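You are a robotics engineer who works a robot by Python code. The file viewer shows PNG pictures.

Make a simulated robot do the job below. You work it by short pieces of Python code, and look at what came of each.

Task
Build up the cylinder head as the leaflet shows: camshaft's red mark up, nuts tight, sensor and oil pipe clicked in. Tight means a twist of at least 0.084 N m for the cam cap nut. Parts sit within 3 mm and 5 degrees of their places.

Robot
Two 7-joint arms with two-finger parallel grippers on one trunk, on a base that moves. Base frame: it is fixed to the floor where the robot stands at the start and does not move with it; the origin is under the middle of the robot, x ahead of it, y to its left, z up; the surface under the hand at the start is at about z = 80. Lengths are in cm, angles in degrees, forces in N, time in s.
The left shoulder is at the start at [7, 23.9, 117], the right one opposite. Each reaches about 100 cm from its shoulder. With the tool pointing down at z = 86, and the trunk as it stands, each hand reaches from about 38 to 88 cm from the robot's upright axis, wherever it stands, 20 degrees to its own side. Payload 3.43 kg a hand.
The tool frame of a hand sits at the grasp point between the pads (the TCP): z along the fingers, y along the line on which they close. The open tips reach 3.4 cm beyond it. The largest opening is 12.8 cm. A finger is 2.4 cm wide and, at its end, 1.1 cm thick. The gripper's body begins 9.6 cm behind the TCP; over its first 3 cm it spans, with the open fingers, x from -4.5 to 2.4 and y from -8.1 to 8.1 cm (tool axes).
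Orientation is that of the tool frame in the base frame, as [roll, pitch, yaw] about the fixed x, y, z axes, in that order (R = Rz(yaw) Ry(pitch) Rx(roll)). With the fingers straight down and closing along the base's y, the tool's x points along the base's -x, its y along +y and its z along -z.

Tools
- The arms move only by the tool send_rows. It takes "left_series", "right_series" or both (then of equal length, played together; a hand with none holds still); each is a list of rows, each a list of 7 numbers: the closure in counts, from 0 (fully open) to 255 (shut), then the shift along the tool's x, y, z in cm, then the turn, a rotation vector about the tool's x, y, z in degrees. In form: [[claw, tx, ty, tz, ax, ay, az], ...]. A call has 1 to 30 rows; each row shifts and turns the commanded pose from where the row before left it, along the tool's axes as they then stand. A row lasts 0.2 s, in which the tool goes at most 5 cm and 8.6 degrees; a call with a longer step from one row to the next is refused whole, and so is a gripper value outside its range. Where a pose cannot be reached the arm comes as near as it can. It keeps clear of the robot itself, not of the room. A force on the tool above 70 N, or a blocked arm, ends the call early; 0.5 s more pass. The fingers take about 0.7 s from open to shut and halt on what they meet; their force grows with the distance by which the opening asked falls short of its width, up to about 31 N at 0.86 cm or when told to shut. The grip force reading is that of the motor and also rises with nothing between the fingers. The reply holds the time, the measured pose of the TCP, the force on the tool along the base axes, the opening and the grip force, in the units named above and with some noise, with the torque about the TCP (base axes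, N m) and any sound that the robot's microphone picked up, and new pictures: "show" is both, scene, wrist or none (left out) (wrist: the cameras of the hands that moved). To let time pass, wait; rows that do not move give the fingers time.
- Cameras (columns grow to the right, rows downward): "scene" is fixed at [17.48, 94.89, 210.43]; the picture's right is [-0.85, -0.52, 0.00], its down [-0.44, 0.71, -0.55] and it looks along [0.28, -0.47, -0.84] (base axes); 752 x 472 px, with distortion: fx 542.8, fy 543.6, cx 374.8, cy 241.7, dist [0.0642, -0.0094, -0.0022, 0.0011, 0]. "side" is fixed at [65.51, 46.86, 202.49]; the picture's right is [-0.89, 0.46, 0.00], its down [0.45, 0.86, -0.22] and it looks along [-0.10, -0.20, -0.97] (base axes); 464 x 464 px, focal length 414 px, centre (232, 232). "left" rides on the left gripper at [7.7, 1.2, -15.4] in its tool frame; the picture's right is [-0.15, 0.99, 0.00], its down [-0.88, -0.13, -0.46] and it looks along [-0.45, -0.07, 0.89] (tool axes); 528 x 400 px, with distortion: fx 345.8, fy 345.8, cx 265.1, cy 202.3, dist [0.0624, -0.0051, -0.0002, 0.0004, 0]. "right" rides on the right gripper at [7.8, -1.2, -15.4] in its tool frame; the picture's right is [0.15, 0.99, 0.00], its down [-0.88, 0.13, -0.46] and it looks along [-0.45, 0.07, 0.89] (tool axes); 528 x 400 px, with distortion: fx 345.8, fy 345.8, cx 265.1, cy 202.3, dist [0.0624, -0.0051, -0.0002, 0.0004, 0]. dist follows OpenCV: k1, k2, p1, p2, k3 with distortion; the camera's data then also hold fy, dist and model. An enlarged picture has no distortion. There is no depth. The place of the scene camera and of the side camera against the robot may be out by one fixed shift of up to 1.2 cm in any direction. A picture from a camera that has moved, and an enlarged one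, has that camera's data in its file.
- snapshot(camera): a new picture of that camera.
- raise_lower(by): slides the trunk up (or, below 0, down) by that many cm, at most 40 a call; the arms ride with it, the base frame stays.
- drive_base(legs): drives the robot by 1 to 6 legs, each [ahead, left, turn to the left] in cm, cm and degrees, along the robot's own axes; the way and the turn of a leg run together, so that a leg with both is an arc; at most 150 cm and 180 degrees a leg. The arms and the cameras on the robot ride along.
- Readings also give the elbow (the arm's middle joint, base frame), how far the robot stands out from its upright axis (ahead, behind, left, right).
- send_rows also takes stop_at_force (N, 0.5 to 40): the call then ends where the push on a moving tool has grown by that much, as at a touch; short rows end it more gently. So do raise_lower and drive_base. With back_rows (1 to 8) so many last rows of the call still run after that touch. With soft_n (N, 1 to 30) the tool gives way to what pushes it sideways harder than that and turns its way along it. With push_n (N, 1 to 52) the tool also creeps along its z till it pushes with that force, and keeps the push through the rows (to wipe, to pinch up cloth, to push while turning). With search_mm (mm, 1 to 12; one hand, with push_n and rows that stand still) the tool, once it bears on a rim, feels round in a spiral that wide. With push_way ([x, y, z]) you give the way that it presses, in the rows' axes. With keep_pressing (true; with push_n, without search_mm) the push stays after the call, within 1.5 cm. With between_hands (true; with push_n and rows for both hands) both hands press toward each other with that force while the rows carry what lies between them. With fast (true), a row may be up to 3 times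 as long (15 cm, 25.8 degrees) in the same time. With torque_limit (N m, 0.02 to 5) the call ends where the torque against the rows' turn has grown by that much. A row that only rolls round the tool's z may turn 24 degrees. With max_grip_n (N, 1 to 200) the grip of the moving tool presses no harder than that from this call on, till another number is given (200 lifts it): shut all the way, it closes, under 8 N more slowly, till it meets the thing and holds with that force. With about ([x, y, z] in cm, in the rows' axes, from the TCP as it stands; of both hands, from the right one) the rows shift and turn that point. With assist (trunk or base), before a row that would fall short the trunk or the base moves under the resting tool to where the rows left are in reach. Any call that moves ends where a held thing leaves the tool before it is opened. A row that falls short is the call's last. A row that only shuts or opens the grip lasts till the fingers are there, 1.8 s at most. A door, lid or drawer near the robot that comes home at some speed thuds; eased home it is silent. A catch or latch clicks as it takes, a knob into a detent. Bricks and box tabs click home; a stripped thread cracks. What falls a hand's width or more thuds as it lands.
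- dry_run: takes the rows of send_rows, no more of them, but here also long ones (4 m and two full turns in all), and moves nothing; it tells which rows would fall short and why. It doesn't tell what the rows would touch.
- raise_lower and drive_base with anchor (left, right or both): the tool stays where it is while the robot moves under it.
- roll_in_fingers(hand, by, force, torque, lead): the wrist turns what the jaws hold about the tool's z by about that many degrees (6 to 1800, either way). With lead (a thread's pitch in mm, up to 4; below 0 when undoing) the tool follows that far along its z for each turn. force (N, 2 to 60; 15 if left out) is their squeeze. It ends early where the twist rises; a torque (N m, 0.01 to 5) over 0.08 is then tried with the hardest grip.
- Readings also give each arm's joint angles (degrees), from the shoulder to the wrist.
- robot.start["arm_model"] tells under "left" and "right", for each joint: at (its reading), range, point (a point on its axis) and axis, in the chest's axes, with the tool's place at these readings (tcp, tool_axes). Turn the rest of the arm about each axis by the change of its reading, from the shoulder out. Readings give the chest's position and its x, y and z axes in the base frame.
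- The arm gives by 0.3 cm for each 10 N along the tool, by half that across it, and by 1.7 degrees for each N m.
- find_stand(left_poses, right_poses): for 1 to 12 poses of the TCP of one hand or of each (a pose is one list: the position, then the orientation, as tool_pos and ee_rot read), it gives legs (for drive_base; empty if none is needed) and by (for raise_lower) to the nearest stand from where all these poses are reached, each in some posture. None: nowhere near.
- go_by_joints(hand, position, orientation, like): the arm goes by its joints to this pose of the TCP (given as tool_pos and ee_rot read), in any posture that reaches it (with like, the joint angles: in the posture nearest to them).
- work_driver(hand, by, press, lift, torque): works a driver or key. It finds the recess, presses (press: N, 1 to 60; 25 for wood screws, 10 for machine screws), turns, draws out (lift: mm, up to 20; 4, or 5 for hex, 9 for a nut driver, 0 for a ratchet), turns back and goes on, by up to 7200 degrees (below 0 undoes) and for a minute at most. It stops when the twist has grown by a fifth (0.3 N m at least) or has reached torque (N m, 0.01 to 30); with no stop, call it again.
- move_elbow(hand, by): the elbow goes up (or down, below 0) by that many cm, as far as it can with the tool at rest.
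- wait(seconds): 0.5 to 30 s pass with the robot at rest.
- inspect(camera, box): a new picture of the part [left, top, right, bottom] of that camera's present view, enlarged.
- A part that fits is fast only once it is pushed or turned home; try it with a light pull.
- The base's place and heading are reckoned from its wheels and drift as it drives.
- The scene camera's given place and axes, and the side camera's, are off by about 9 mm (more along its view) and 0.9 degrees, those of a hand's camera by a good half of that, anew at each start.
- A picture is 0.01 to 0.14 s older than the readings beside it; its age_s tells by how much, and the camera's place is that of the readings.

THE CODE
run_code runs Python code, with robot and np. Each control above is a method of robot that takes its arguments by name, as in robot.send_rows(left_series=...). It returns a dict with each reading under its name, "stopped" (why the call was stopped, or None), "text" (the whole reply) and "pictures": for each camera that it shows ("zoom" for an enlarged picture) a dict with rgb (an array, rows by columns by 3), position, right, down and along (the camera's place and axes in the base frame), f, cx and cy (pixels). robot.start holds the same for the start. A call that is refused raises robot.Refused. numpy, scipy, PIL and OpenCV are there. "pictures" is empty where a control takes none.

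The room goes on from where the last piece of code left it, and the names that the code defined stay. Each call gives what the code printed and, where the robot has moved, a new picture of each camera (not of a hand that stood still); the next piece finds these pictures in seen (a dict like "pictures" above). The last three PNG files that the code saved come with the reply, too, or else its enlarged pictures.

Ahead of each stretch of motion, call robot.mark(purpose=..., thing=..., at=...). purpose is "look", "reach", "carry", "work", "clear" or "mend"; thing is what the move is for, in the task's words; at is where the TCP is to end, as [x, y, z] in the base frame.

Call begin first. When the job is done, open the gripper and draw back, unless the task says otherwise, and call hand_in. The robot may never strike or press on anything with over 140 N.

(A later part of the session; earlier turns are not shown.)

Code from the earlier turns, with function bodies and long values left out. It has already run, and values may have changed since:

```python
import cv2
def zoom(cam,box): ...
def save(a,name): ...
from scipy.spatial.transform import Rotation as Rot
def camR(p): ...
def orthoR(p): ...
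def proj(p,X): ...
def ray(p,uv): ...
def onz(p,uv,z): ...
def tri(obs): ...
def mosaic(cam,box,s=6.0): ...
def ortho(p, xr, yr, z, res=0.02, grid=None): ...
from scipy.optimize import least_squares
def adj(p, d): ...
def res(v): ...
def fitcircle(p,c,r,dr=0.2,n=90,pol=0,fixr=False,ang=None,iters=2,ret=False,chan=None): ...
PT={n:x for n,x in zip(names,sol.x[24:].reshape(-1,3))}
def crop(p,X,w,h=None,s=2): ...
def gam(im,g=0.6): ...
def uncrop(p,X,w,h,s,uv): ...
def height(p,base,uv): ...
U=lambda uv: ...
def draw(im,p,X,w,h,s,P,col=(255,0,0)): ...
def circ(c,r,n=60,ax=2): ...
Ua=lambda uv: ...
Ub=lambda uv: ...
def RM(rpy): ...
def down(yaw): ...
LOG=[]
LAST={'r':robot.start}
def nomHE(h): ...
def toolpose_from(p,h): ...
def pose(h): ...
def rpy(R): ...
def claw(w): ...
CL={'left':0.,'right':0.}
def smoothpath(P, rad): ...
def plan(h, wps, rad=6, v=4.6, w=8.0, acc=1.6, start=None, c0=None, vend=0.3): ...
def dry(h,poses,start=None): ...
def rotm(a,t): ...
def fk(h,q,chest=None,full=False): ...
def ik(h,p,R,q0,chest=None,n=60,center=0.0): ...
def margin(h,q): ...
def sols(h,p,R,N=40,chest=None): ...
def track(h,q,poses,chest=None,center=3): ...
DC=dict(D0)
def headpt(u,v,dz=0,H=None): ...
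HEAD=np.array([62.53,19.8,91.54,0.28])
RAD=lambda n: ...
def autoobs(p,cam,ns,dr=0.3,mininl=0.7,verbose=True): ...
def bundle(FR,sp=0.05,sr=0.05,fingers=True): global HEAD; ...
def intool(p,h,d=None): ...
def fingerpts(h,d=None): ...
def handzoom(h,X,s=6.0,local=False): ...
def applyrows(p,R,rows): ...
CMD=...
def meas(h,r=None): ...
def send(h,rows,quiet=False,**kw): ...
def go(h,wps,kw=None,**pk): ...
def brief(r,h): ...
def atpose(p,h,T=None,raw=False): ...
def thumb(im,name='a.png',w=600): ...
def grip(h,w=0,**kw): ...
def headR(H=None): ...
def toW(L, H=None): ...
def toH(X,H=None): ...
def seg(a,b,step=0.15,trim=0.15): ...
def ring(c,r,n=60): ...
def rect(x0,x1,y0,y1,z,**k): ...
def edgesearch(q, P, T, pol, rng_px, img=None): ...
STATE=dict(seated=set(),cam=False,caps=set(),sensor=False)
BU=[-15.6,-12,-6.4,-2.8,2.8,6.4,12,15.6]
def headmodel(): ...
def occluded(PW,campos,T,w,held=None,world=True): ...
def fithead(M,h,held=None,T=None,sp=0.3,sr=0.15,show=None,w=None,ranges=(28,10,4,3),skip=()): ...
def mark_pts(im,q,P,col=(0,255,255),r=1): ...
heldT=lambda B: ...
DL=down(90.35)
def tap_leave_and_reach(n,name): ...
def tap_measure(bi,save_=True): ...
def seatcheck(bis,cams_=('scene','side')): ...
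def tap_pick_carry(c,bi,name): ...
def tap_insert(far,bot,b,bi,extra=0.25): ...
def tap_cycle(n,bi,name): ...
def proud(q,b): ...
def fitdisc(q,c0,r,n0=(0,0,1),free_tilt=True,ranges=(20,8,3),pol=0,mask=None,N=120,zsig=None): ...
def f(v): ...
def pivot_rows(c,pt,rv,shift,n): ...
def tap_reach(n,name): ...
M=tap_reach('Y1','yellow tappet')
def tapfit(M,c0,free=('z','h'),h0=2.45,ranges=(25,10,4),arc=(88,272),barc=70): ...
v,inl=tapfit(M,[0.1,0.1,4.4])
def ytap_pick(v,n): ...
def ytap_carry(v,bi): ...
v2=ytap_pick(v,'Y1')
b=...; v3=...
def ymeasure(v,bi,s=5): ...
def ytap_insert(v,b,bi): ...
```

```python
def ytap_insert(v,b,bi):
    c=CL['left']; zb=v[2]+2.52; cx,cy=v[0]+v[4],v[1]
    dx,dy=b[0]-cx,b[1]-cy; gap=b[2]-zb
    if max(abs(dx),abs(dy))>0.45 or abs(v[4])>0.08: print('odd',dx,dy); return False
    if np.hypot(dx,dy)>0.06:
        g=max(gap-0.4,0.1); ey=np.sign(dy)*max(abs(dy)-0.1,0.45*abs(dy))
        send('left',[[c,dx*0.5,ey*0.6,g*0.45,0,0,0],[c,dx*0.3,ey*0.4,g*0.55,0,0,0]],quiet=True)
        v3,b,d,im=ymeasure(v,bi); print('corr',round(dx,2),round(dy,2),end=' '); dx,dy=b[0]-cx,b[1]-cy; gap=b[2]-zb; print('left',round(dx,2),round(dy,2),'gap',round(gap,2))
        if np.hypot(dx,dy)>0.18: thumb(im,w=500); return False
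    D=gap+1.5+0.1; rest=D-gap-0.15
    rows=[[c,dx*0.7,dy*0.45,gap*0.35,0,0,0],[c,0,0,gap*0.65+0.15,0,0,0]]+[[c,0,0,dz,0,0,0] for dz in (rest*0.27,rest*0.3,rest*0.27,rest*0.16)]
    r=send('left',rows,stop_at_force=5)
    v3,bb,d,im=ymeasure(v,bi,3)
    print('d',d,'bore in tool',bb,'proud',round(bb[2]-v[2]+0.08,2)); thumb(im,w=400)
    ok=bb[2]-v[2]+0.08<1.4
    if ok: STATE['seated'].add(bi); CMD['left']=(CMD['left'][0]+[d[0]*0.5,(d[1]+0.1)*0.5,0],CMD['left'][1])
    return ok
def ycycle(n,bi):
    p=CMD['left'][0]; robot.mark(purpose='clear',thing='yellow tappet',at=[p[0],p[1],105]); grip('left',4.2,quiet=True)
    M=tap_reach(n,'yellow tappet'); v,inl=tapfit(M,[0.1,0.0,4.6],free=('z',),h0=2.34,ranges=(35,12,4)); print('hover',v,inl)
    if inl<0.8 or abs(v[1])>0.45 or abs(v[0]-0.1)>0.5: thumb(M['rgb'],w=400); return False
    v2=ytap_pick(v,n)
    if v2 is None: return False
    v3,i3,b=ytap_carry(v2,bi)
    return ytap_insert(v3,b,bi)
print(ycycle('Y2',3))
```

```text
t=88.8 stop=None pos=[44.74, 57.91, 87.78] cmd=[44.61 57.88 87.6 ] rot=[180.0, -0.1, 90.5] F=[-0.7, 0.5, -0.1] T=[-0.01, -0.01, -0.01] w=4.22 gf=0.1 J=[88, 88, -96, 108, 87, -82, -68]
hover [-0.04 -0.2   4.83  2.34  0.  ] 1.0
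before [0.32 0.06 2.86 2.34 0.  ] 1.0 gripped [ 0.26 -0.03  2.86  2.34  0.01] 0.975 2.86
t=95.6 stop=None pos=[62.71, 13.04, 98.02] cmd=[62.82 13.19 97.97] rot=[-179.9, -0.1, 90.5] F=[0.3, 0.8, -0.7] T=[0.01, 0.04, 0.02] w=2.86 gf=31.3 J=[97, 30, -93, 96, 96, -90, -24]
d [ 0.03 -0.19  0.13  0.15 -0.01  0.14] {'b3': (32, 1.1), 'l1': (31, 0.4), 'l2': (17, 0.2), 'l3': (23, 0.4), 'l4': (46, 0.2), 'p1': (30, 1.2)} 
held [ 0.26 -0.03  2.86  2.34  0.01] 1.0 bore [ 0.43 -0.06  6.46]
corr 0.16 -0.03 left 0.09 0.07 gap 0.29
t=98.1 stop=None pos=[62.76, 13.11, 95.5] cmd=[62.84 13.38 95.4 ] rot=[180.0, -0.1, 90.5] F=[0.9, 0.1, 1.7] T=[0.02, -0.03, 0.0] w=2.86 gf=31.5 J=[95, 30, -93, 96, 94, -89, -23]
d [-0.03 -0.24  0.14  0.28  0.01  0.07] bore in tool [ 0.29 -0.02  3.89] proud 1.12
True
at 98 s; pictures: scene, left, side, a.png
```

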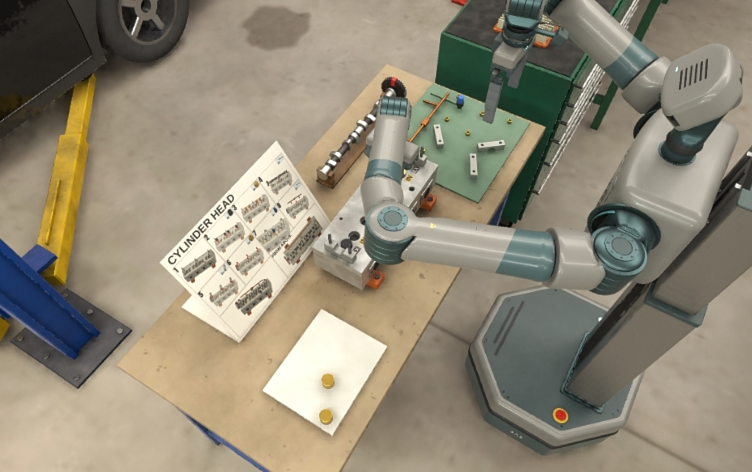

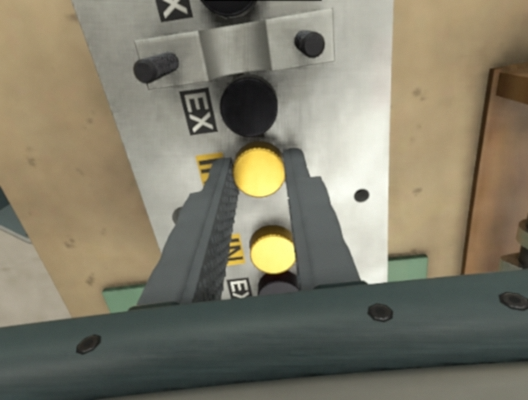

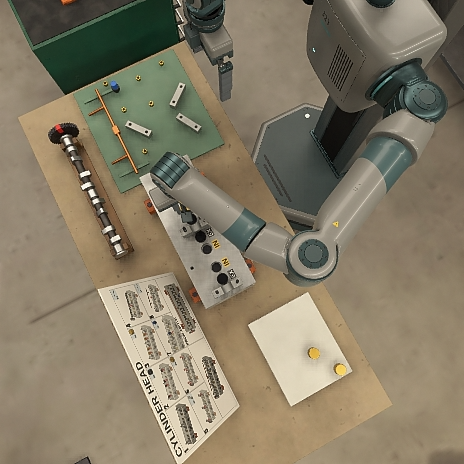

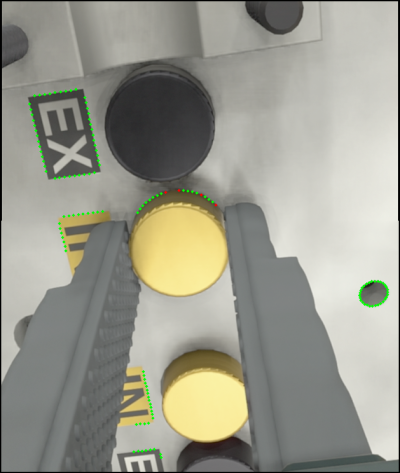

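```python
OFFB=np.array([0.,0.17,0])
def ytap_carry(v,bi):
    p,R=CMD['left']; b=headpt(BU[bi-1],0)-DL@np.array([v[0],v[1],0])+OFFB; zh=HEAD[2]+v[2]+2.52+0.9
    robot.mark(purpose='carry',thing='yellow tappet',at=[b[0],b[1],95.6])
    rows,P,R=plan('left',[([p[0],p[1],106.5],DL),([b[0],b[1],106.5],DL),([b[0],b[1],zh+0.8],DL)],rad=[(11,9),(4,4)],start=CMD['left'],vend=0.6)
    r=send('left',rows+[[255.,0,0,dz,0,0,0] for dz in (0.45,0.25,0.1)])
    v3,b,d,im=ymeasure(v,bi)
    print('d',d,'held',v3,'bore',b); thumb(im,w=500)
    return v3,1,b
print(ycycle('Y3',6))
```

```text
t=103.5 stop=None pos=[48.99, 64.71, 87.77] cmd=[49.17 64.6  87.6 ] rot=[-180.0, 0.0, 90.4] F=[-0.4, -0.4, -0.6] T=[-0.01, -0.01, 0.02] w=4.24 gf=0.1 J=[86, 83, -94, 92, 89, -82, -81]
hover [-0.08  0.04  4.8   2.34  0.  ] 1.0
before [ 0.21 -0.06  2.81  2.34  0.  ] 1.0 gripped [ 0.18 -0.03  2.81  2.34  0.01] 1.0 2.83
t=109.7 stop=None pos=[62.84, 26.03, 97.93] cmd=[62.71 26.24 97.87] rot=[-179.9, 0.0, 90.4] F=[0.4, 0.3, -0.7] T=[-0.01, 0.0, -0.01] w=2.87 gf=31.4 J=[96, 44, -92, 98, 95, -92, -35]
d [ 0.11 -0.24 -0.02 -0.12  0.    0.16] held [ 0.17 -0.03  2.81  2.34  0.02] bore [ 0.27 -0.13  6.21]
corr 0.08 -0.11 left 0.05 -0.16 gap 0.42
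t=112.0 stop=None pos=[62.6, 26.03, 95.54] cmd=[62.59 26.33 95.37] rot=[179.9, -0.1, 90.4] F=[2.3, 0.2, 2.9] T=[0.05, -0.01, 0.01] w=2.87 gf=31.3 J=[94, 44, -92, 99, 93, -90, -35]
d [ 0.08 -0.33  0.1  -0.01 -0.01  0.13] bore in tool [0.24 0.01 3.83] proud 1.1
True
at 112 s; pictures: scene, left, side, a.png
```

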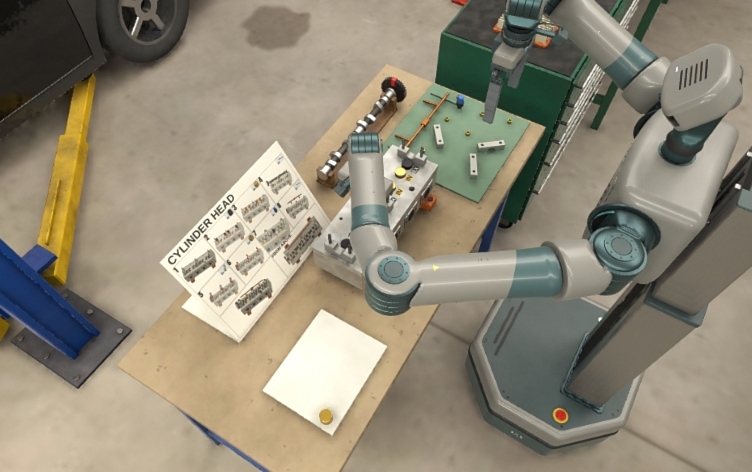

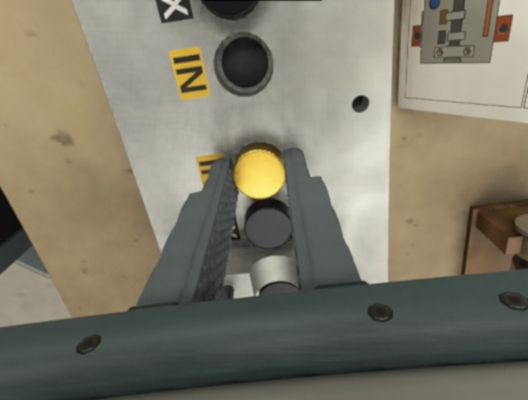

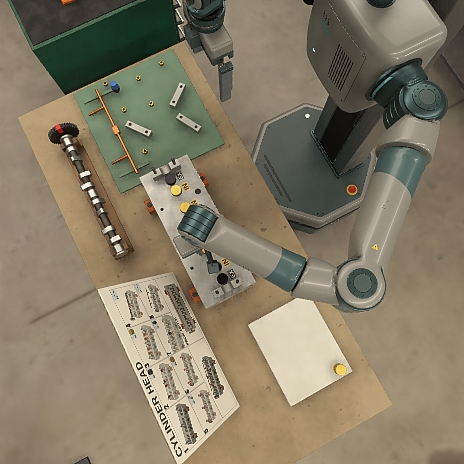

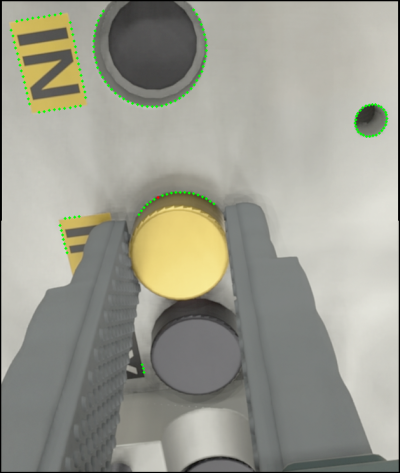

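```python
OFFB=np.array([-0.05,0.22,0])
print(ycycle('Y4',7))
```

```text
t=117.4 stop=None pos=[44.73, 71.57, 87.45] cmd=[44.81 71.68 87.6 ] rot=[-180.0, 0.0, 90.4] F=[-0.5, 0.2, 0.3] T=[0.05, 0.01, -0.03] w=4.29 gf=0.1 J=[84, 88, -93, 86, 90, -81, -92]
hover [ 0.15 -0.06  4.6   2.34  0.  ] 1.0
before [ 0.12 -0.02  2.96  2.34  0.  ] 1.0 gripped [ 0.12 -0.03  2.96  2.34  0.  ] 1.0 2.86
t=123.7 stop=None pos=[62.54, 31.71, 98.12] cmd=[62.61 31.95 98.02] rot=[-180.0, 0.1, 90.3] F=[-0.2, -0.1, 0.2] T=[-0.01, 0.0, 0.03] w=2.86 gf=30.4 J=[91, 49, -84, 97, 92, -97, -41]
d [-0.18 -0.08  1.23  2.49  0.01 -0.43] held [ 0.11 -0.03  2.96  2.34  0.01] bore [-0.36  0.2   7.6 ]
odd -0.4814878768326102 0.22752766743880956
False
at 124 s; pictures: scene, left, side, a.png
```

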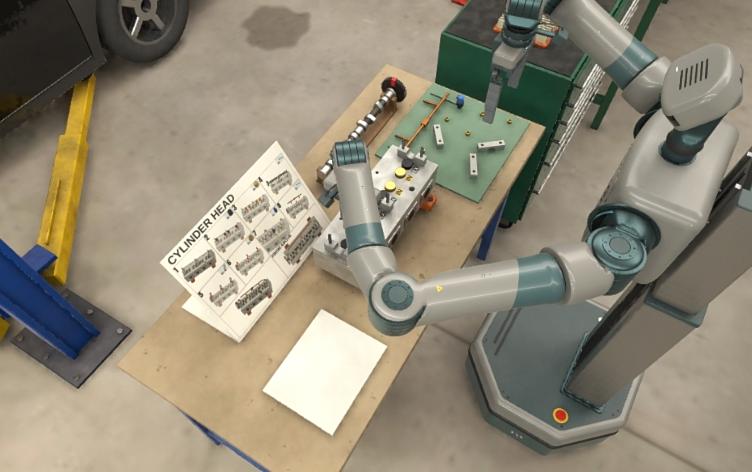

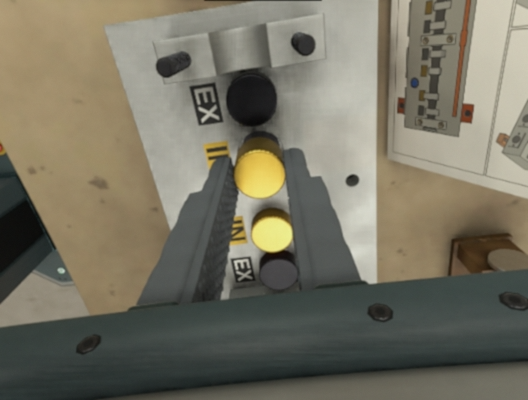

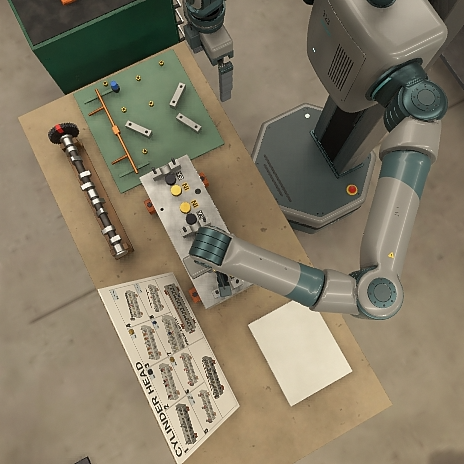

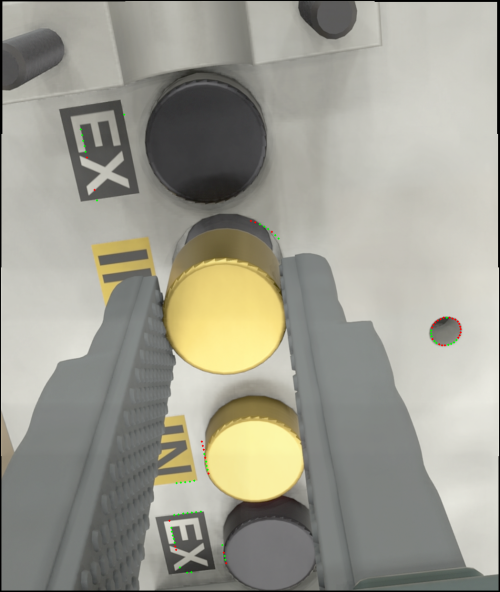

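```python
def fithead(M,h,held=None,T=None,sp=0.3,sr=0.15,show=None,w=None,ranges=(9,5,3),skip=(),span=0.5,zs=(-0.3,-0.15,0,0.15,0.3)):
    T=T or CMD[h]; w=LAST['r'][h+'_grip_width'] if w is None else w
    P,Tg,pol,lab=headmodel(); PW=toW(P); TW=Tg@headR().T
    sm=cv2.GaussianBlur(M['rgb'].astype(np.float32),(0,0),0.9); k=M['f']/2075
    def Tof(d): return T[0]+d[:3],Rot.from_rotvec(d[3:],degrees=True).as_matrix()@T[1]
    d=np.zeros(6); q=atpose(M,h,T)
    front=((PW-q['position'])@q['along']>5)&~np.isin(lab,skip); uv=proj(q,PW); H,W=M['rgb'].shape[:2]
    front&=(uv[:,0]>10)&(uv[:,0]<W-10)&(uv[:,1]>10)&(uv[:,1]<H-10)
    PW,TW,pol,lab=PW[front],TW[front],pol[front],lab[front]
    vis=~occluded(PW,q['position'],T,w,held)
    if span:
        s2=cv2.GaussianBlur(M['rgb'].astype(np.float32),(0,0),max(1.0,3*k)); Pv=PW[vis]; O=np.cross(TW[vis],[0,0,1.])*0.05; pv=pol[vis]; best=(-1e9,None)
        for dz in zs:
            G=np.array([(x,y,dz) for x in np.arange(-span,span+.01,0.05) for y in np.arange(-span,span+.01,0.05)])
            A=(Pv[None]-G[:,None]); sh=A.shape[:2]
            def smp(X): u=proj(q,X.reshape(-1,3)).reshape(sh+(2,)).astype(np.float32); return cv2.remap(s2,u[...,0],u[...,1],cv2.INTER_LINEAR,borderMode=cv2.BORDER_REPLICATE)
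            g=smp(A+O)-smp(A-O); sc=np.where(pv==0,np.maximum(g[...,2]-g[...,0],0),pv*g.mean(2)); sc=np.clip(sc,-30,45).sum(1)
            if sc.max()>best[0]: best=(sc.max(),G[sc.argmax()])
        d[:3]=best[1]
    for rg in ranges:
        q=atpose(M,h,Tof(d)); q['_s']=sm
        vis=~occluded(PW,q['position'],Tof(d),w,held)
        E,n,ok,g=edgesearch(q,PW,TW,pol,max(2,rg*k)); ok&=vis
        wt=np.where(lab=='out',0.35,1.0)[ok]
        def f(d): return np.r_[((proj(atpose(M,h,Tof(d)),PW[ok])-E[ok])*n[ok]).sum(1)*wt/1.5,d[:3]/sp*2,d[3:]/sr*2]
        s=least_squares(f,d,loss='soft_l1',f_scale=1.0); d=s.x
    e=s.fun[:-6]*1.5/wt
    info={l:(int((lab[ok]==l).sum()),round(float(np.median(abs(e[lab[ok]==l]))),1)) for l in np.unique(lab[ok]).tolist()}
    if show is not None:
        for a,ee in zip(proj(atpose(M,h,Tof(d)),PW[ok]),e): cv2.circle(show,(int(round(a[0])),int(round(a[1]))),2,(0,255,0) if abs(ee)<1.5 else (255,0,0),-1)
    return Tof(d),d,info
def ymeasure(v,bi,s=5):
    M=mosaic('left',[125,40,390,290],s=s); im=gam(M['rgb']).copy()
    Ta,d,info=fithead(M,'left',heldT,show=im); b=(headpt(BU[bi-1],0)-Ta[0])@Ta[1]; print(info)
    v3,i3=tapfit(M,v[:3],free=('t',),h0=2.34,arc=(115,245),barc=60,ranges=(12,6,3))
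    return v3,b,d,im
v3,b,d,im=ymeasure(np.array([0.11,-0.03,2.96]),7); print(d,v3,b); thumb(im,'b.png',w=600)
if abs(d[2])<0.3 and abs(d[3:]).max()<0.5: print(ytap_insert(v3,b,7))
```

```text
{'b7': (26, 0.9), 'l5': (29, 0.4), 'l6': (19, 0.2), 'l7': (19, 0.3), 'l8': (46, 0.2), 'out': (56, 0.7), 'p2': (30, 0.8)}
[ 0.03 -0.27  0.11  0.02  0.07  0.1 ] [ 0.11 -0.03  2.96  2.34  0.01] [0.16 0.   6.48]
t=125.4 stop=None pos=[62.6, 31.65, 95.66] cmd=[62.62 31.98 95.42] rot=[179.9, 0.1, 90.3] F=[1.2, -1.1, 4.1] T=[-0.01, 0.03, -0.01] w=2.86 gf=31.1 J=[89, 50, -84, 98, 90, -95, -42]
{'l5': (8, 0.1), 'l6': (18, 0.4), 'l7': (10, 0.2), 'l8': (46, 0.2), 'out': (13, 1.7), 'p2': (30, 0.5)}
d [ 0.01 -0.26  0.25  0.02  0.02  0.05] bore in tool [ 0.13 -0.    4.03] proud 1.15
True
at 125 s; pictures: scene, left, side, b.png, a.png
```

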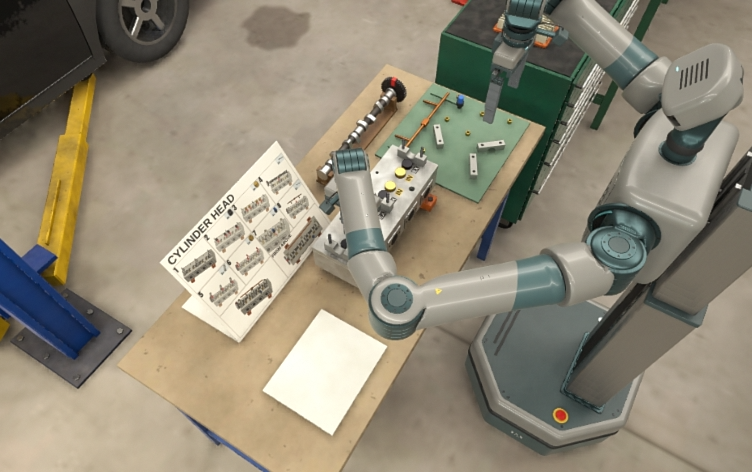

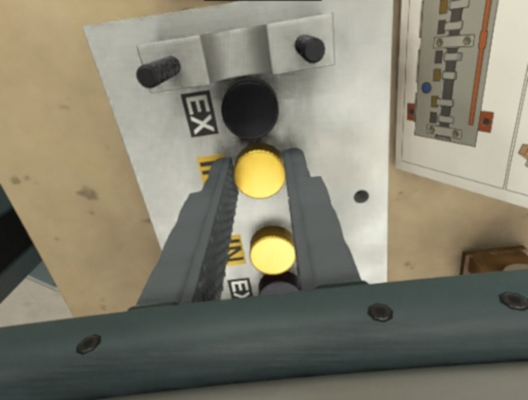

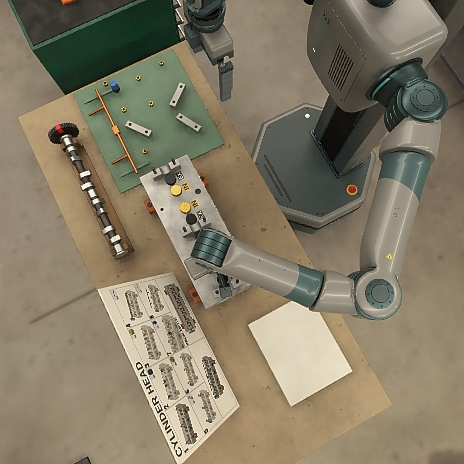

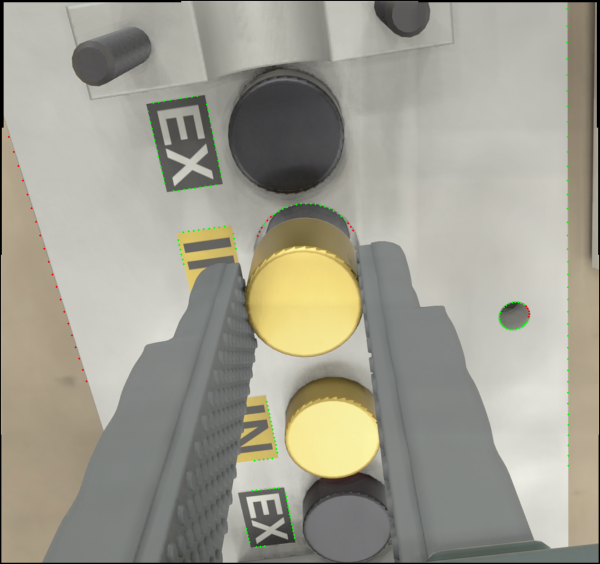

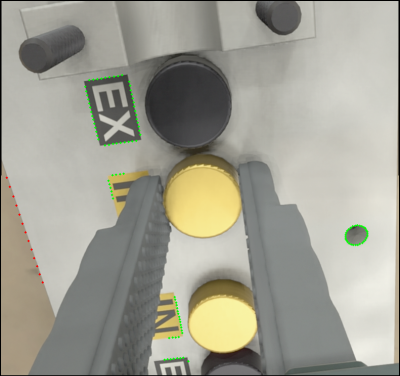

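```python
r=LAST['r']; qR=np.array(r['right_joint angles']); qL=np.array(r['left_joint angles']); CH0=(np.array(r['chest position']),np.array(r['chest axes']).T)
def chest(bx,by,dz=0): return (CH0[0]+[bx,by,dz],CH0[1])
def show(o): 
    for a in o: print('   ',a[0].astype(int).tolist(),float(a[1]),a[2],a[3].astype(int).tolist())
for bx,by,dz in ((11,23,0),(11,23,8)):
    ch=chest(bx,by,dz); print('stand',bx,by,dz)
    for y0,ys in ((90,(0,-90)),(90,(180,270)),(-90,(180,90)),(-90,(0,90))):
        o=track('right',qR,[([85,-13.3,100],down(y0)),([85,-13.3,87.2],down(y0)),([85,-13.3,105],down(y0)),([62,0,109],down(ys[0])),([62.7,28.6,109],down(ys[1])),([62.7,28.6,96.7],down(ys[1]))],ch)
        print(y0,ys,[(float(a[1]),a[2],int(a[0][6])) for a in o])
    o=track('right',qR,[([47.7,-37.7,84.5],down(180)),([66,-38,84.5],down(180)),([66,-38,105],down(180)),([65.5,38.3,105],down(180)),([65.5,38.3,100],down(180)),([59.7,38.3,100],down(180)),([59.8,1.4,105],down(180)),([49,-14,85],down(180))],ch); show(o)
z=zoom('scene',[400,150,600,400])
```

```text
stand 11 23 0
90 (0, -90) [(0.0, 3, -64), (0.0, 26, -64), (0.0, 19, -65), (0.0, 19, 67), (0.0, 3, 169), (0.18, 0, 172)]
90 (180, 270) [(0.0, 3, -64), (0.0, 26, -64), (0.0, 19, -65), (0.0, 18, -111), (2.47, 0, -172), (2.09, 0, -172)]
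-90 (180, 90) [(24.98, 0, -172), (25.06, 0, -172), (25.42, 0, -172), (20.46, 0, -109), (0.0, 17, -5), (0.0, 31, -1)]
-90 (0, 90) [(24.98, 0, -172), (25.06, 0, -172), (25.42, 0, -172), (40.82, 0, -172), (65.79, 0, 0), (0.0, 20, 2)]
    [73, 97, -89, 113, -95, 74, -163] 0.0 3 [16, -44, 117]
    [76, 74, -84, 85, -93, 81, -169] 0.0 3 [33, -41, 113]
    [96, 73, -79, 83, -90, 107, -169] 0.0 3 [34, -41, 119]
    [106, -4, -93, 81, -74, 89, -96] 0.0 9 [59, 5, 128]
    [103, -4, -96, 83, -76, 85, -95] 0.0 19 [59, 5, 126]
    [105, -3, -96, 93, -76, 83, -85] 0.0 20 [59, 5, 127]
    [112, 47, -98, 122, -73, 89, -106] 0.0 22 [47, -30, 128]
    [91, 76, -108, 138, -103, 79, -117] 0.0 6 [31, -42, 116]
stand 11 23 8
90 (0, -90) [(0.0, 3, -64), (0.0, 32, -66), (0.0, 24, -64), (0.0, 24, 71), (0.98, 0, 172), (0.63, 0, 172)]
90 (180, 270) [(0.0, 3, -64), (0.0, 32, -66), (0.0, 24, -64), (0.0, 24, -109), (2.23, 0, -172), (2.06, 0, -172)]
-90 (180, 90) [(24.83, 0, -172), (25.59, 0, -172), (25.25, 0, -172), (20.1, 0, -108), (0.0, 22, -1), (0.0, 31, 2)]
-90 (0, 90) [(24.83, 0, -172), (25.59, 0, -172), (25.25, 0, -172), (40.28, 0, -172), (61.54, 0, 2), (0.0, 10, 1)]
    [65, 93, -94, 109, -99, 62, -162] 0.0 4 [19, -44, 124]
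    [69, 71, -88, 80, -94, 72, -170] 0.0 2 [34, -40, 119]
    [88, 74, -81, 86, -91, 97, -169] 0.0 3 [33, -41, 125]
    [97, -4, -93, 83, -83, 87, -94] 0.0 11 [60, 5, 130]
    [94, -4, -97, 84, -85, 83, -93] 0.0 19 [60, 5, 127]
    [95, -3, -97, 94, -86, 82, -83] 0.0 20 [60, 5, 128]
    [103, 48, -100, 125, -83, 85, -104] 0.0 19 [49, -30, 131]
    [79, 73, -110, 133, -114, 71, -115] 0.0 10 [33, -41, 121]
at 125 s; pictures: 635_zoom.png
```

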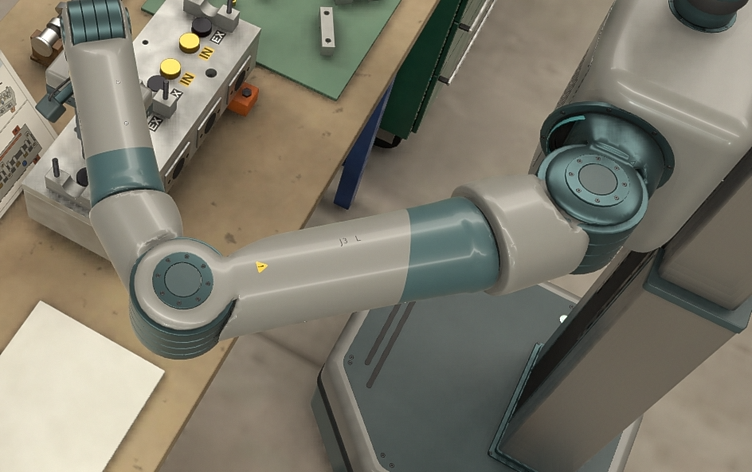

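```python
p=CMD['left'][0]
robot.mark(purpose='clear',thing='yellow tappet',at=[46,52,112])
grip('left',4.2,quiet=True)
r=go('left',[([p[0],p[1],108],DL),([46,52,112],DL)],rad=[(6,10)])
robot.mark(purpose='reach',thing='camshaft',at=[85,-13.3,87.2])
r=robot.drive_base(legs=[[9,22,0]]); LOG.append(r); LAST['r']=r; print(r['text'])
for h in CMD: CMD[h]=meas(h); print(CMD[h][0],rpy(CMD[h][1]))
Mscene2=mosaic('scene',[305,65,530,300]); Mside2=mosaic('side',[35,45,280,315]); MR1=mosaic('right',[0,0,528,300],s=3.5)
save(MR1['rgb'],'a.png')
```

```text
t=129.3 stop=None pos=[45.86, 51.77, 112.05] cmd=[ 46.  52. 112.] rot=[-179.9, 0.3, 90.5] F=[0.4, 0.9, -0.3] T=[0.02, -0.01, 0.0] w=4.16 gf=0.0 J=[108, 78, -79, 107, 103, -115, -57]
t: 131.8
left_tool_pos: [55.29, 73.61, 112.42]
left_ee_rot: [-179.9, 0.1, 90.2]
left_ft_force: [0.6, -0.3, 0.1]
left_wrist_torque: [-0.02, -0.02, 0.03]
left_grip_width: 4.16
left_finger_force: 0.0
left_joint angles: [107.7, 77.9, -79.3, 107.2, 102.8, -115.4, -56.9]
left_elbow: [27.75, 87.08, 121.1]
right_tool_pos: [53.09, 16.66, 120.15]
right_ee_rot: [-179.9, -0.1, 179.9]
right_ft_force: [0.4, 0.2, -0.1]
right_wrist_torque: [-0.02, -0.01, 0.01]
right_grip_width: 12.8
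right_finger_force: 0.1
right_joint angles: [104.1, 19.0, -60.7, 111.3, -63.0, 115.1, -78.1]
right_elbow: [55.8, -13.24, 128.52]
trunk travel left (down, up): [-64.6, 29.4]
robot x, y, heading: [9.15, 22.34, -0.1]
stands out: [54.7, 29.9, 72.6, 42.7]
chest position: [9.48, 22.13, 116.57]
chest axes: [[1.0, -0.0043, -0.0032], [0.0043, 1.0, -0.0011], [0.0032, 0.0011, 1.0]]
[ 55.25  73.64 112.34] [-179.89    0.12   90.21]
[ 53.05  16.65 120.12] [-179.92   -0.04  179.8 ]
at 132 s; pictures: scene, right, left, side, a.png
```

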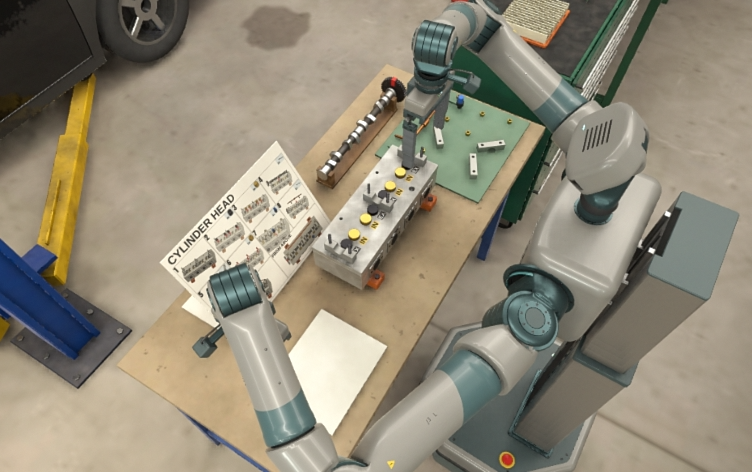

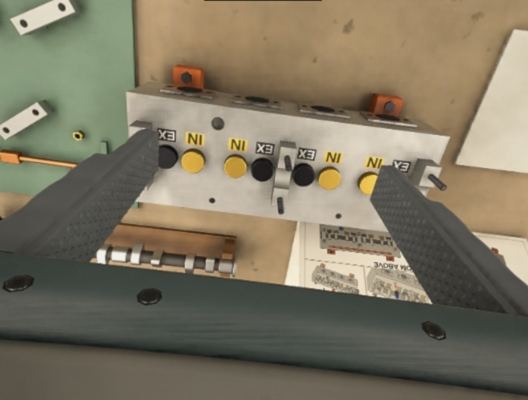

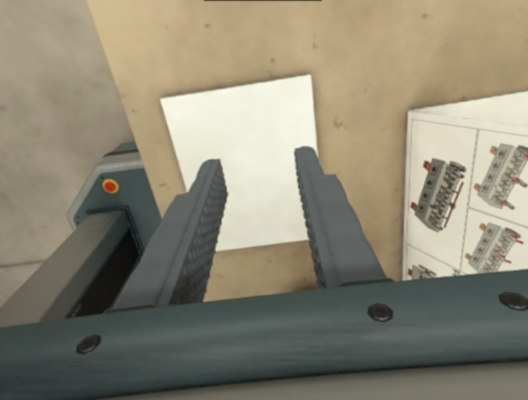

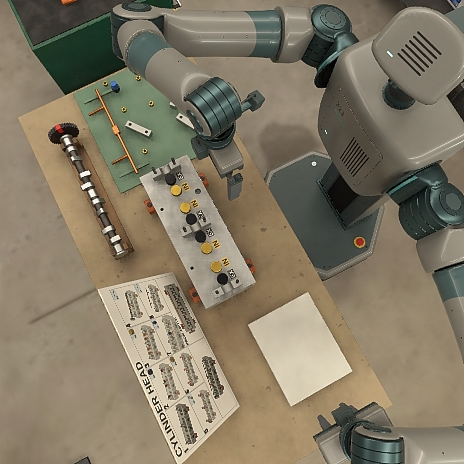

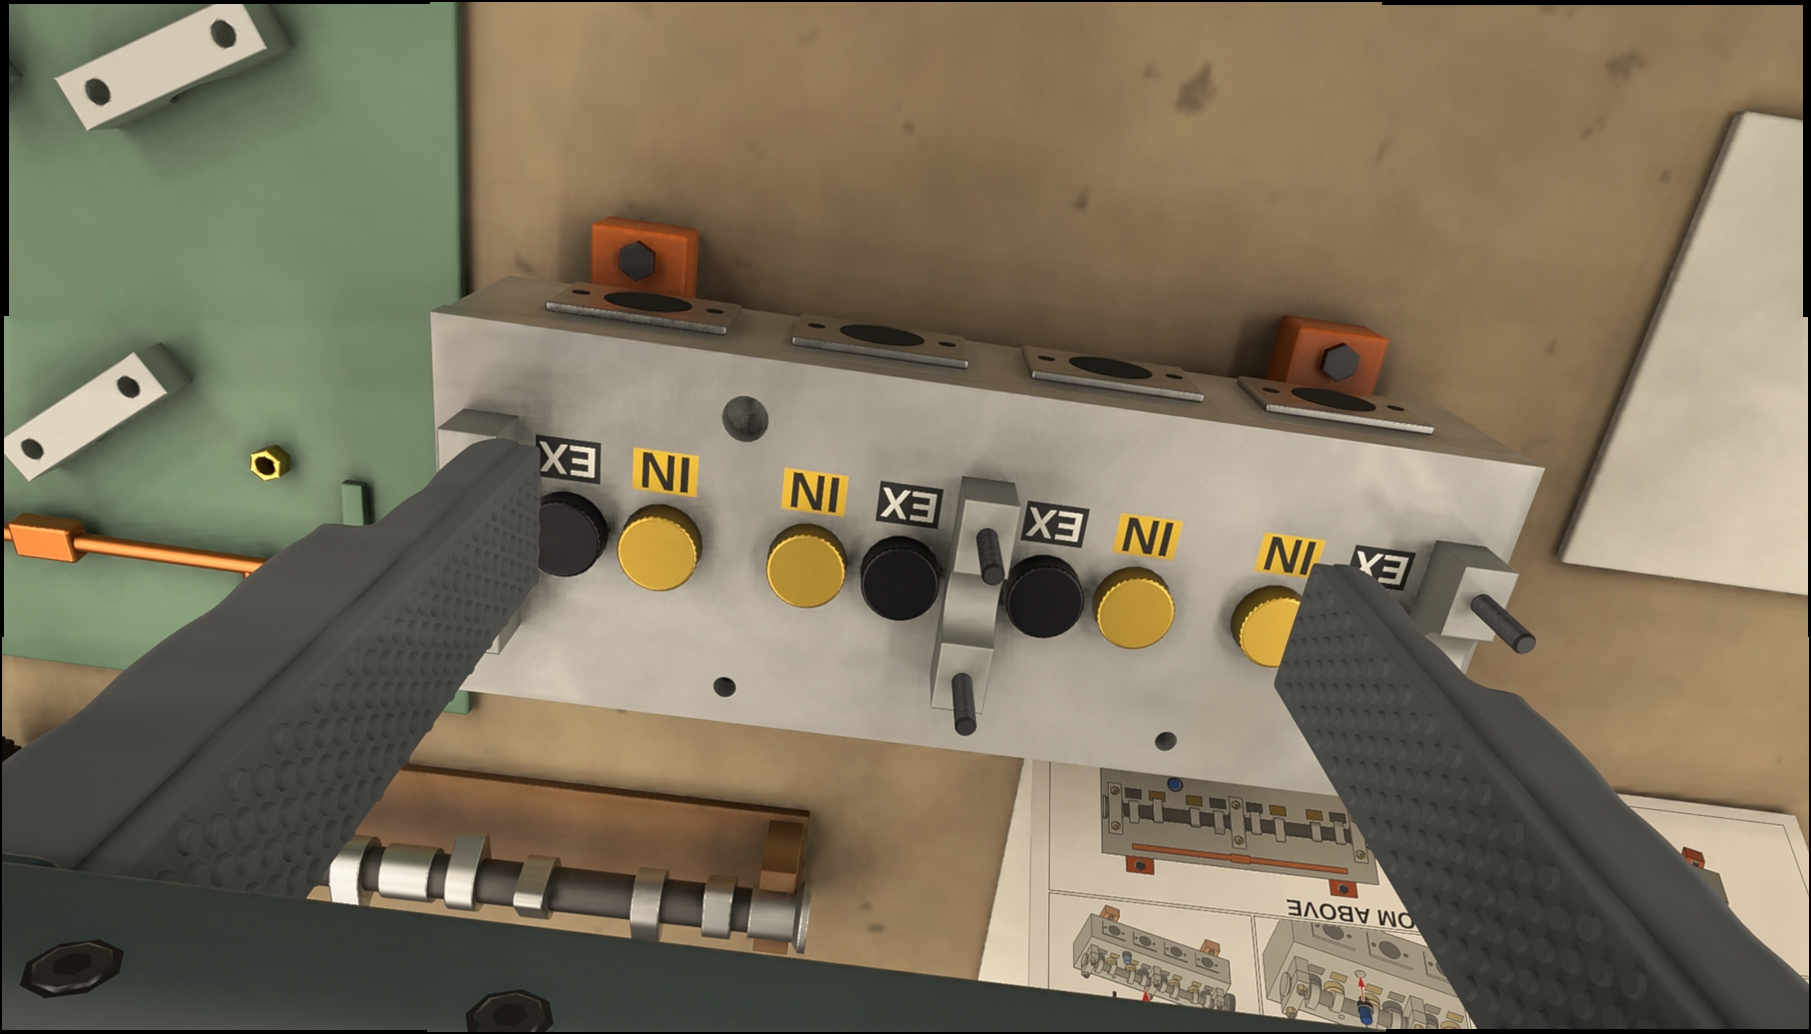

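```python
im=MR1['rgb'].copy()
Ta,d,info=fithead(MR1,'right',None,show=im,span=0.9,sp=1.0,sr=0.5,w=12.8); print(d,info)
QS=lambda M:adj(M,DC[M['cam']])
# camshaft model: s along the axis toward the sprocket
def cam_ax(C):  # C = x,y,z, yaw of sprocket direction, pitch
    a=np.array([np.cos(np.radians(C[3]))*np.cos(np.radians(C[4])),np.sin(np.radians(C[3]))*np.cos(np.radians(C[4])),np.sin(np.radians(C[4]))]); return np.array(C[:3],float),a
def cam_ring(C,s,r,n=48):
    o,a=cam_ax(C); e1=np.cross(a,[0,0,1.]); e1/=np.linalg.norm(e1); e2=np.cross(e1,a); th=np.linspace(0,2*np.pi,n,endpoint=False)
    return o+s*a+r*(np.outer(np.cos(th),e1)+np.outer(np.sin(th),e2))
def cam_sil(C,q,s0,s1,r,step=0.1):
    o,a=cam_ax(C); S=np.arange(s0,s1,step); P=o+S[:,None]*a; v=q['position']-P; v-=np.outer(v@a,a); L=np.linalg.norm(v,axis=1)[:,None]; v/=L; w=np.cross(a,v)
    c=r/L; s=np.sqrt(1-c*c)
    return np.vstack([P+r*(c*v+s*w),P+r*(c*v-s*w)]),np.tile(a,(2*len(S),1))
qa,qb=QS(Mscene2),QS(Mside2)
def both(X,w,s=4): return np.hstack([crop(qa,X,w,w,s),crop(qb,X,w,w,s)])
Xe=[85,14.5,85]; save(gam(both(Xe,150,5)),'a.png')
Xm=[85,-4.6,85]; save(gam(both(Xm,150,5)),'b.png')
```

```text
[-0.12 -0.36 -0.02  0.08 -0.18 -0.16] {'l1': (29, 0.3), 'l2': (46, 0.2), 'l3': (46, 0.1), 'l4': (46, 0.2), 'l5': (46, 0.2), 'l6': (46, 0.2), 'l7': (34, 0.3), 'l8': (20, 0.1), 'out': (204, 0.2), 'p1': (30, 0.2), 'p2': (30, 0.2), 'sh': (45, 0.2)}
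at 132 s; pictures: a.png, b.png
```

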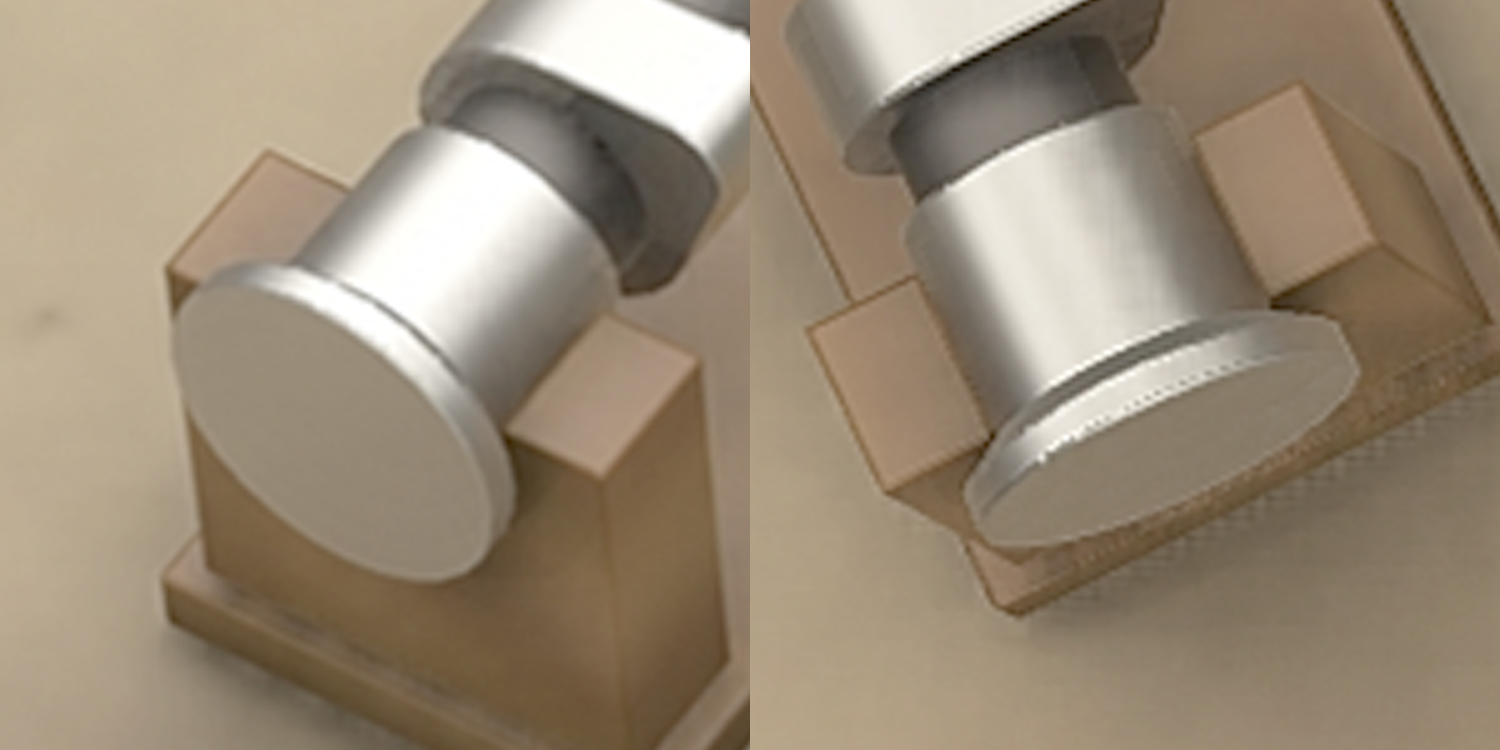

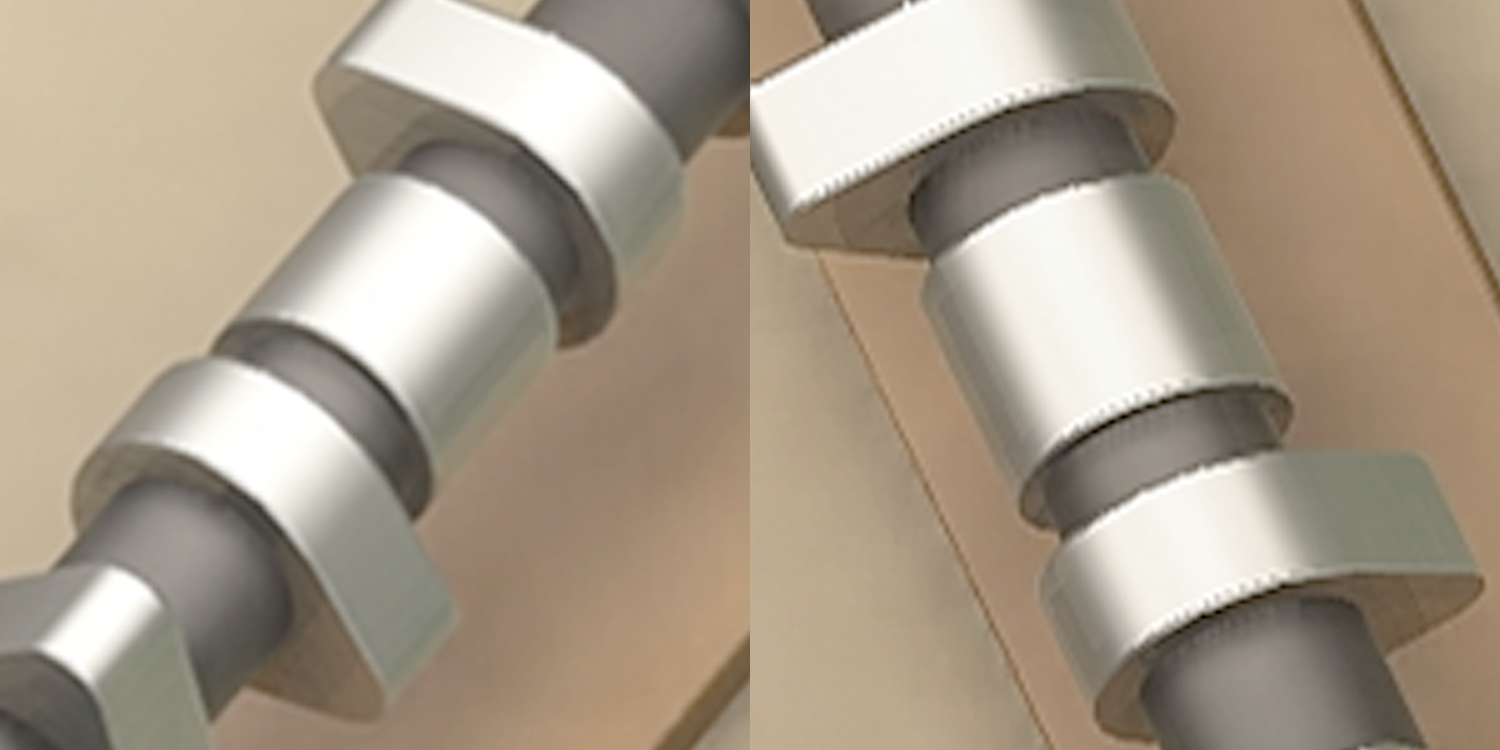

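```python
OFF=np.array([-0.12,-0.36,0.0]); OFFR=Rot.from_euler('z',-0.16,degrees=True).as_matrix(); PIV=np.array([53.05,16.65,0])
def tomap(p): return PIV+OFF+OFFR@(np.array(p,float)-PIV)
def frommap(p): return PIV+OFFR.T@(np.array(p,float)-PIV-OFF)
def meas(h,r=None):
    r=r or LAST['r']; p1,R1=pose(h); p2=np.array(r[h+'_tool_pos']); R2=RM(r[h+'_ee_rot'])
    return tomap((p1+p2)/2),OFFR@Rot.from_matrix(np.array([R1,R2])).mean().as_matrix()
for h in CMD: CMD[h]=meas(h)
def tri2(X,w,s,a,b): return tri([(qa,uncrop(qa,X,w,w,s,a)),(qb,uncrop(qb,X,w,w,s,(b[0]-w*s,b[1])))])
for a,b in [((335,435),(1165,447)),((168,265),(888,492)),((268,152),(808,330)),((605,475),(1378,243)),((698,362),(1300,85))]: print(tri2(Xe,150,5,a,b))
C=np.array([85.1,-4.6,85.0,-89.6,0.0])
def camfit(C,qs,segs,rings=(),ranges=(12,5,3),prior=None):
    C=np.array(C,float); C0=C.copy()
    def model(C,q):
        P=[];T=[]
        for s0,s1,r in segs: p,t=cam_sil(C,q,s0,s1,r); P.append(p);T.append(t)
        o,a=cam_ax(C)
        for s,r,a0,a1 in rings:
            R=cam_ring(C,s,r,120); t=np.roll(R,-1,0)-np.roll(R,1,0); k=np.arange(int(a0/3),int(a1/3))%120; P.append(R[k]); T.append(t[k]/np.linalg.norm(t[k],axis=1)[:,None])
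        return np.vstack(P),np.vstack(T)
    for rg in ranges:
        D=[]
        for q in qs:
            P,T=model(C,q); E,n,ok,g=edgesearch(q,P,T,np.zeros(len(P)),rg); D.append((E,n,ok))
        f=lambda C:np.concatenate([((proj(q,model(C,q)[0][ok])-E[ok])*n[ok]).sum(1) for q,(E,n,ok) in zip(qs,D)]+[(C-C0)*(prior if prior is not None else 0.1)])
        s=least_squares(f,C,loss='cauchy',f_scale=max(0.7,rg/6)); C=s.x
    return C,np.mean(abs(s.fun)<1)
SEG=[(7.9,11.0,1.1),(-10.6,-7.4,1.1),(12.9,14.6,1.1),(-14.4,-12.9,1.1)]
C,inl=camfit(C,[qa,qb],SEG,rings=[(-20.0,1.9,190,350)]); print(C,inl)
def camdraw(C,q,X,w,s):
    im=gam(crop(q,X,w,w,s)).copy()
    for ss,r in [(-20,1.9),(-19.6,1.9),(-19.5,1.4),(-17.2,1.4),(-1.2,1.4),(1.2,1.4),(17.2,1.4),(19.6,1.9),(20,1.9),(21.5,4.5),(22.9,4.5)]: draw(im,q,X,w,w,s,cam_ring(C,ss,r))
    return im
o,a=cam_ax(C)
save(np.vstack([np.hstack([camdraw(C,q,o+a*ss,w,500/w) for ss,w in ((-18.5,125),(0,125),(20.5,200))]) for q in (qa,qb)]),'a.png')
```

```text
(array([84.96, 15.28, 84.9 ]), [np.float64(0.007479690065941489), np.float64(0.007479690065932777)])
(array([87.43, 14.55, 85.2 ]), [np.float64(0.001424199228954986), np.float64(0.0014241992289709797)])
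(array([87.51, 12.73, 85.06]), [np.float64(0.005468695797704625), np.float64(0.005468695797693017)])
(array([82.29, 14.47, 85.15]), [np.float64(0.019886312663725966), np.float64(0.019886312663739483)])
(array([82.35, 12.72, 85.06]), [np.float64(0.006558421111558148), np.float64(0.00655842111158376)])
[ 85.06  -4.58  85.14 -89.57   0.16] 0.7157464212678937
at 132 s; pictures: a.png
```

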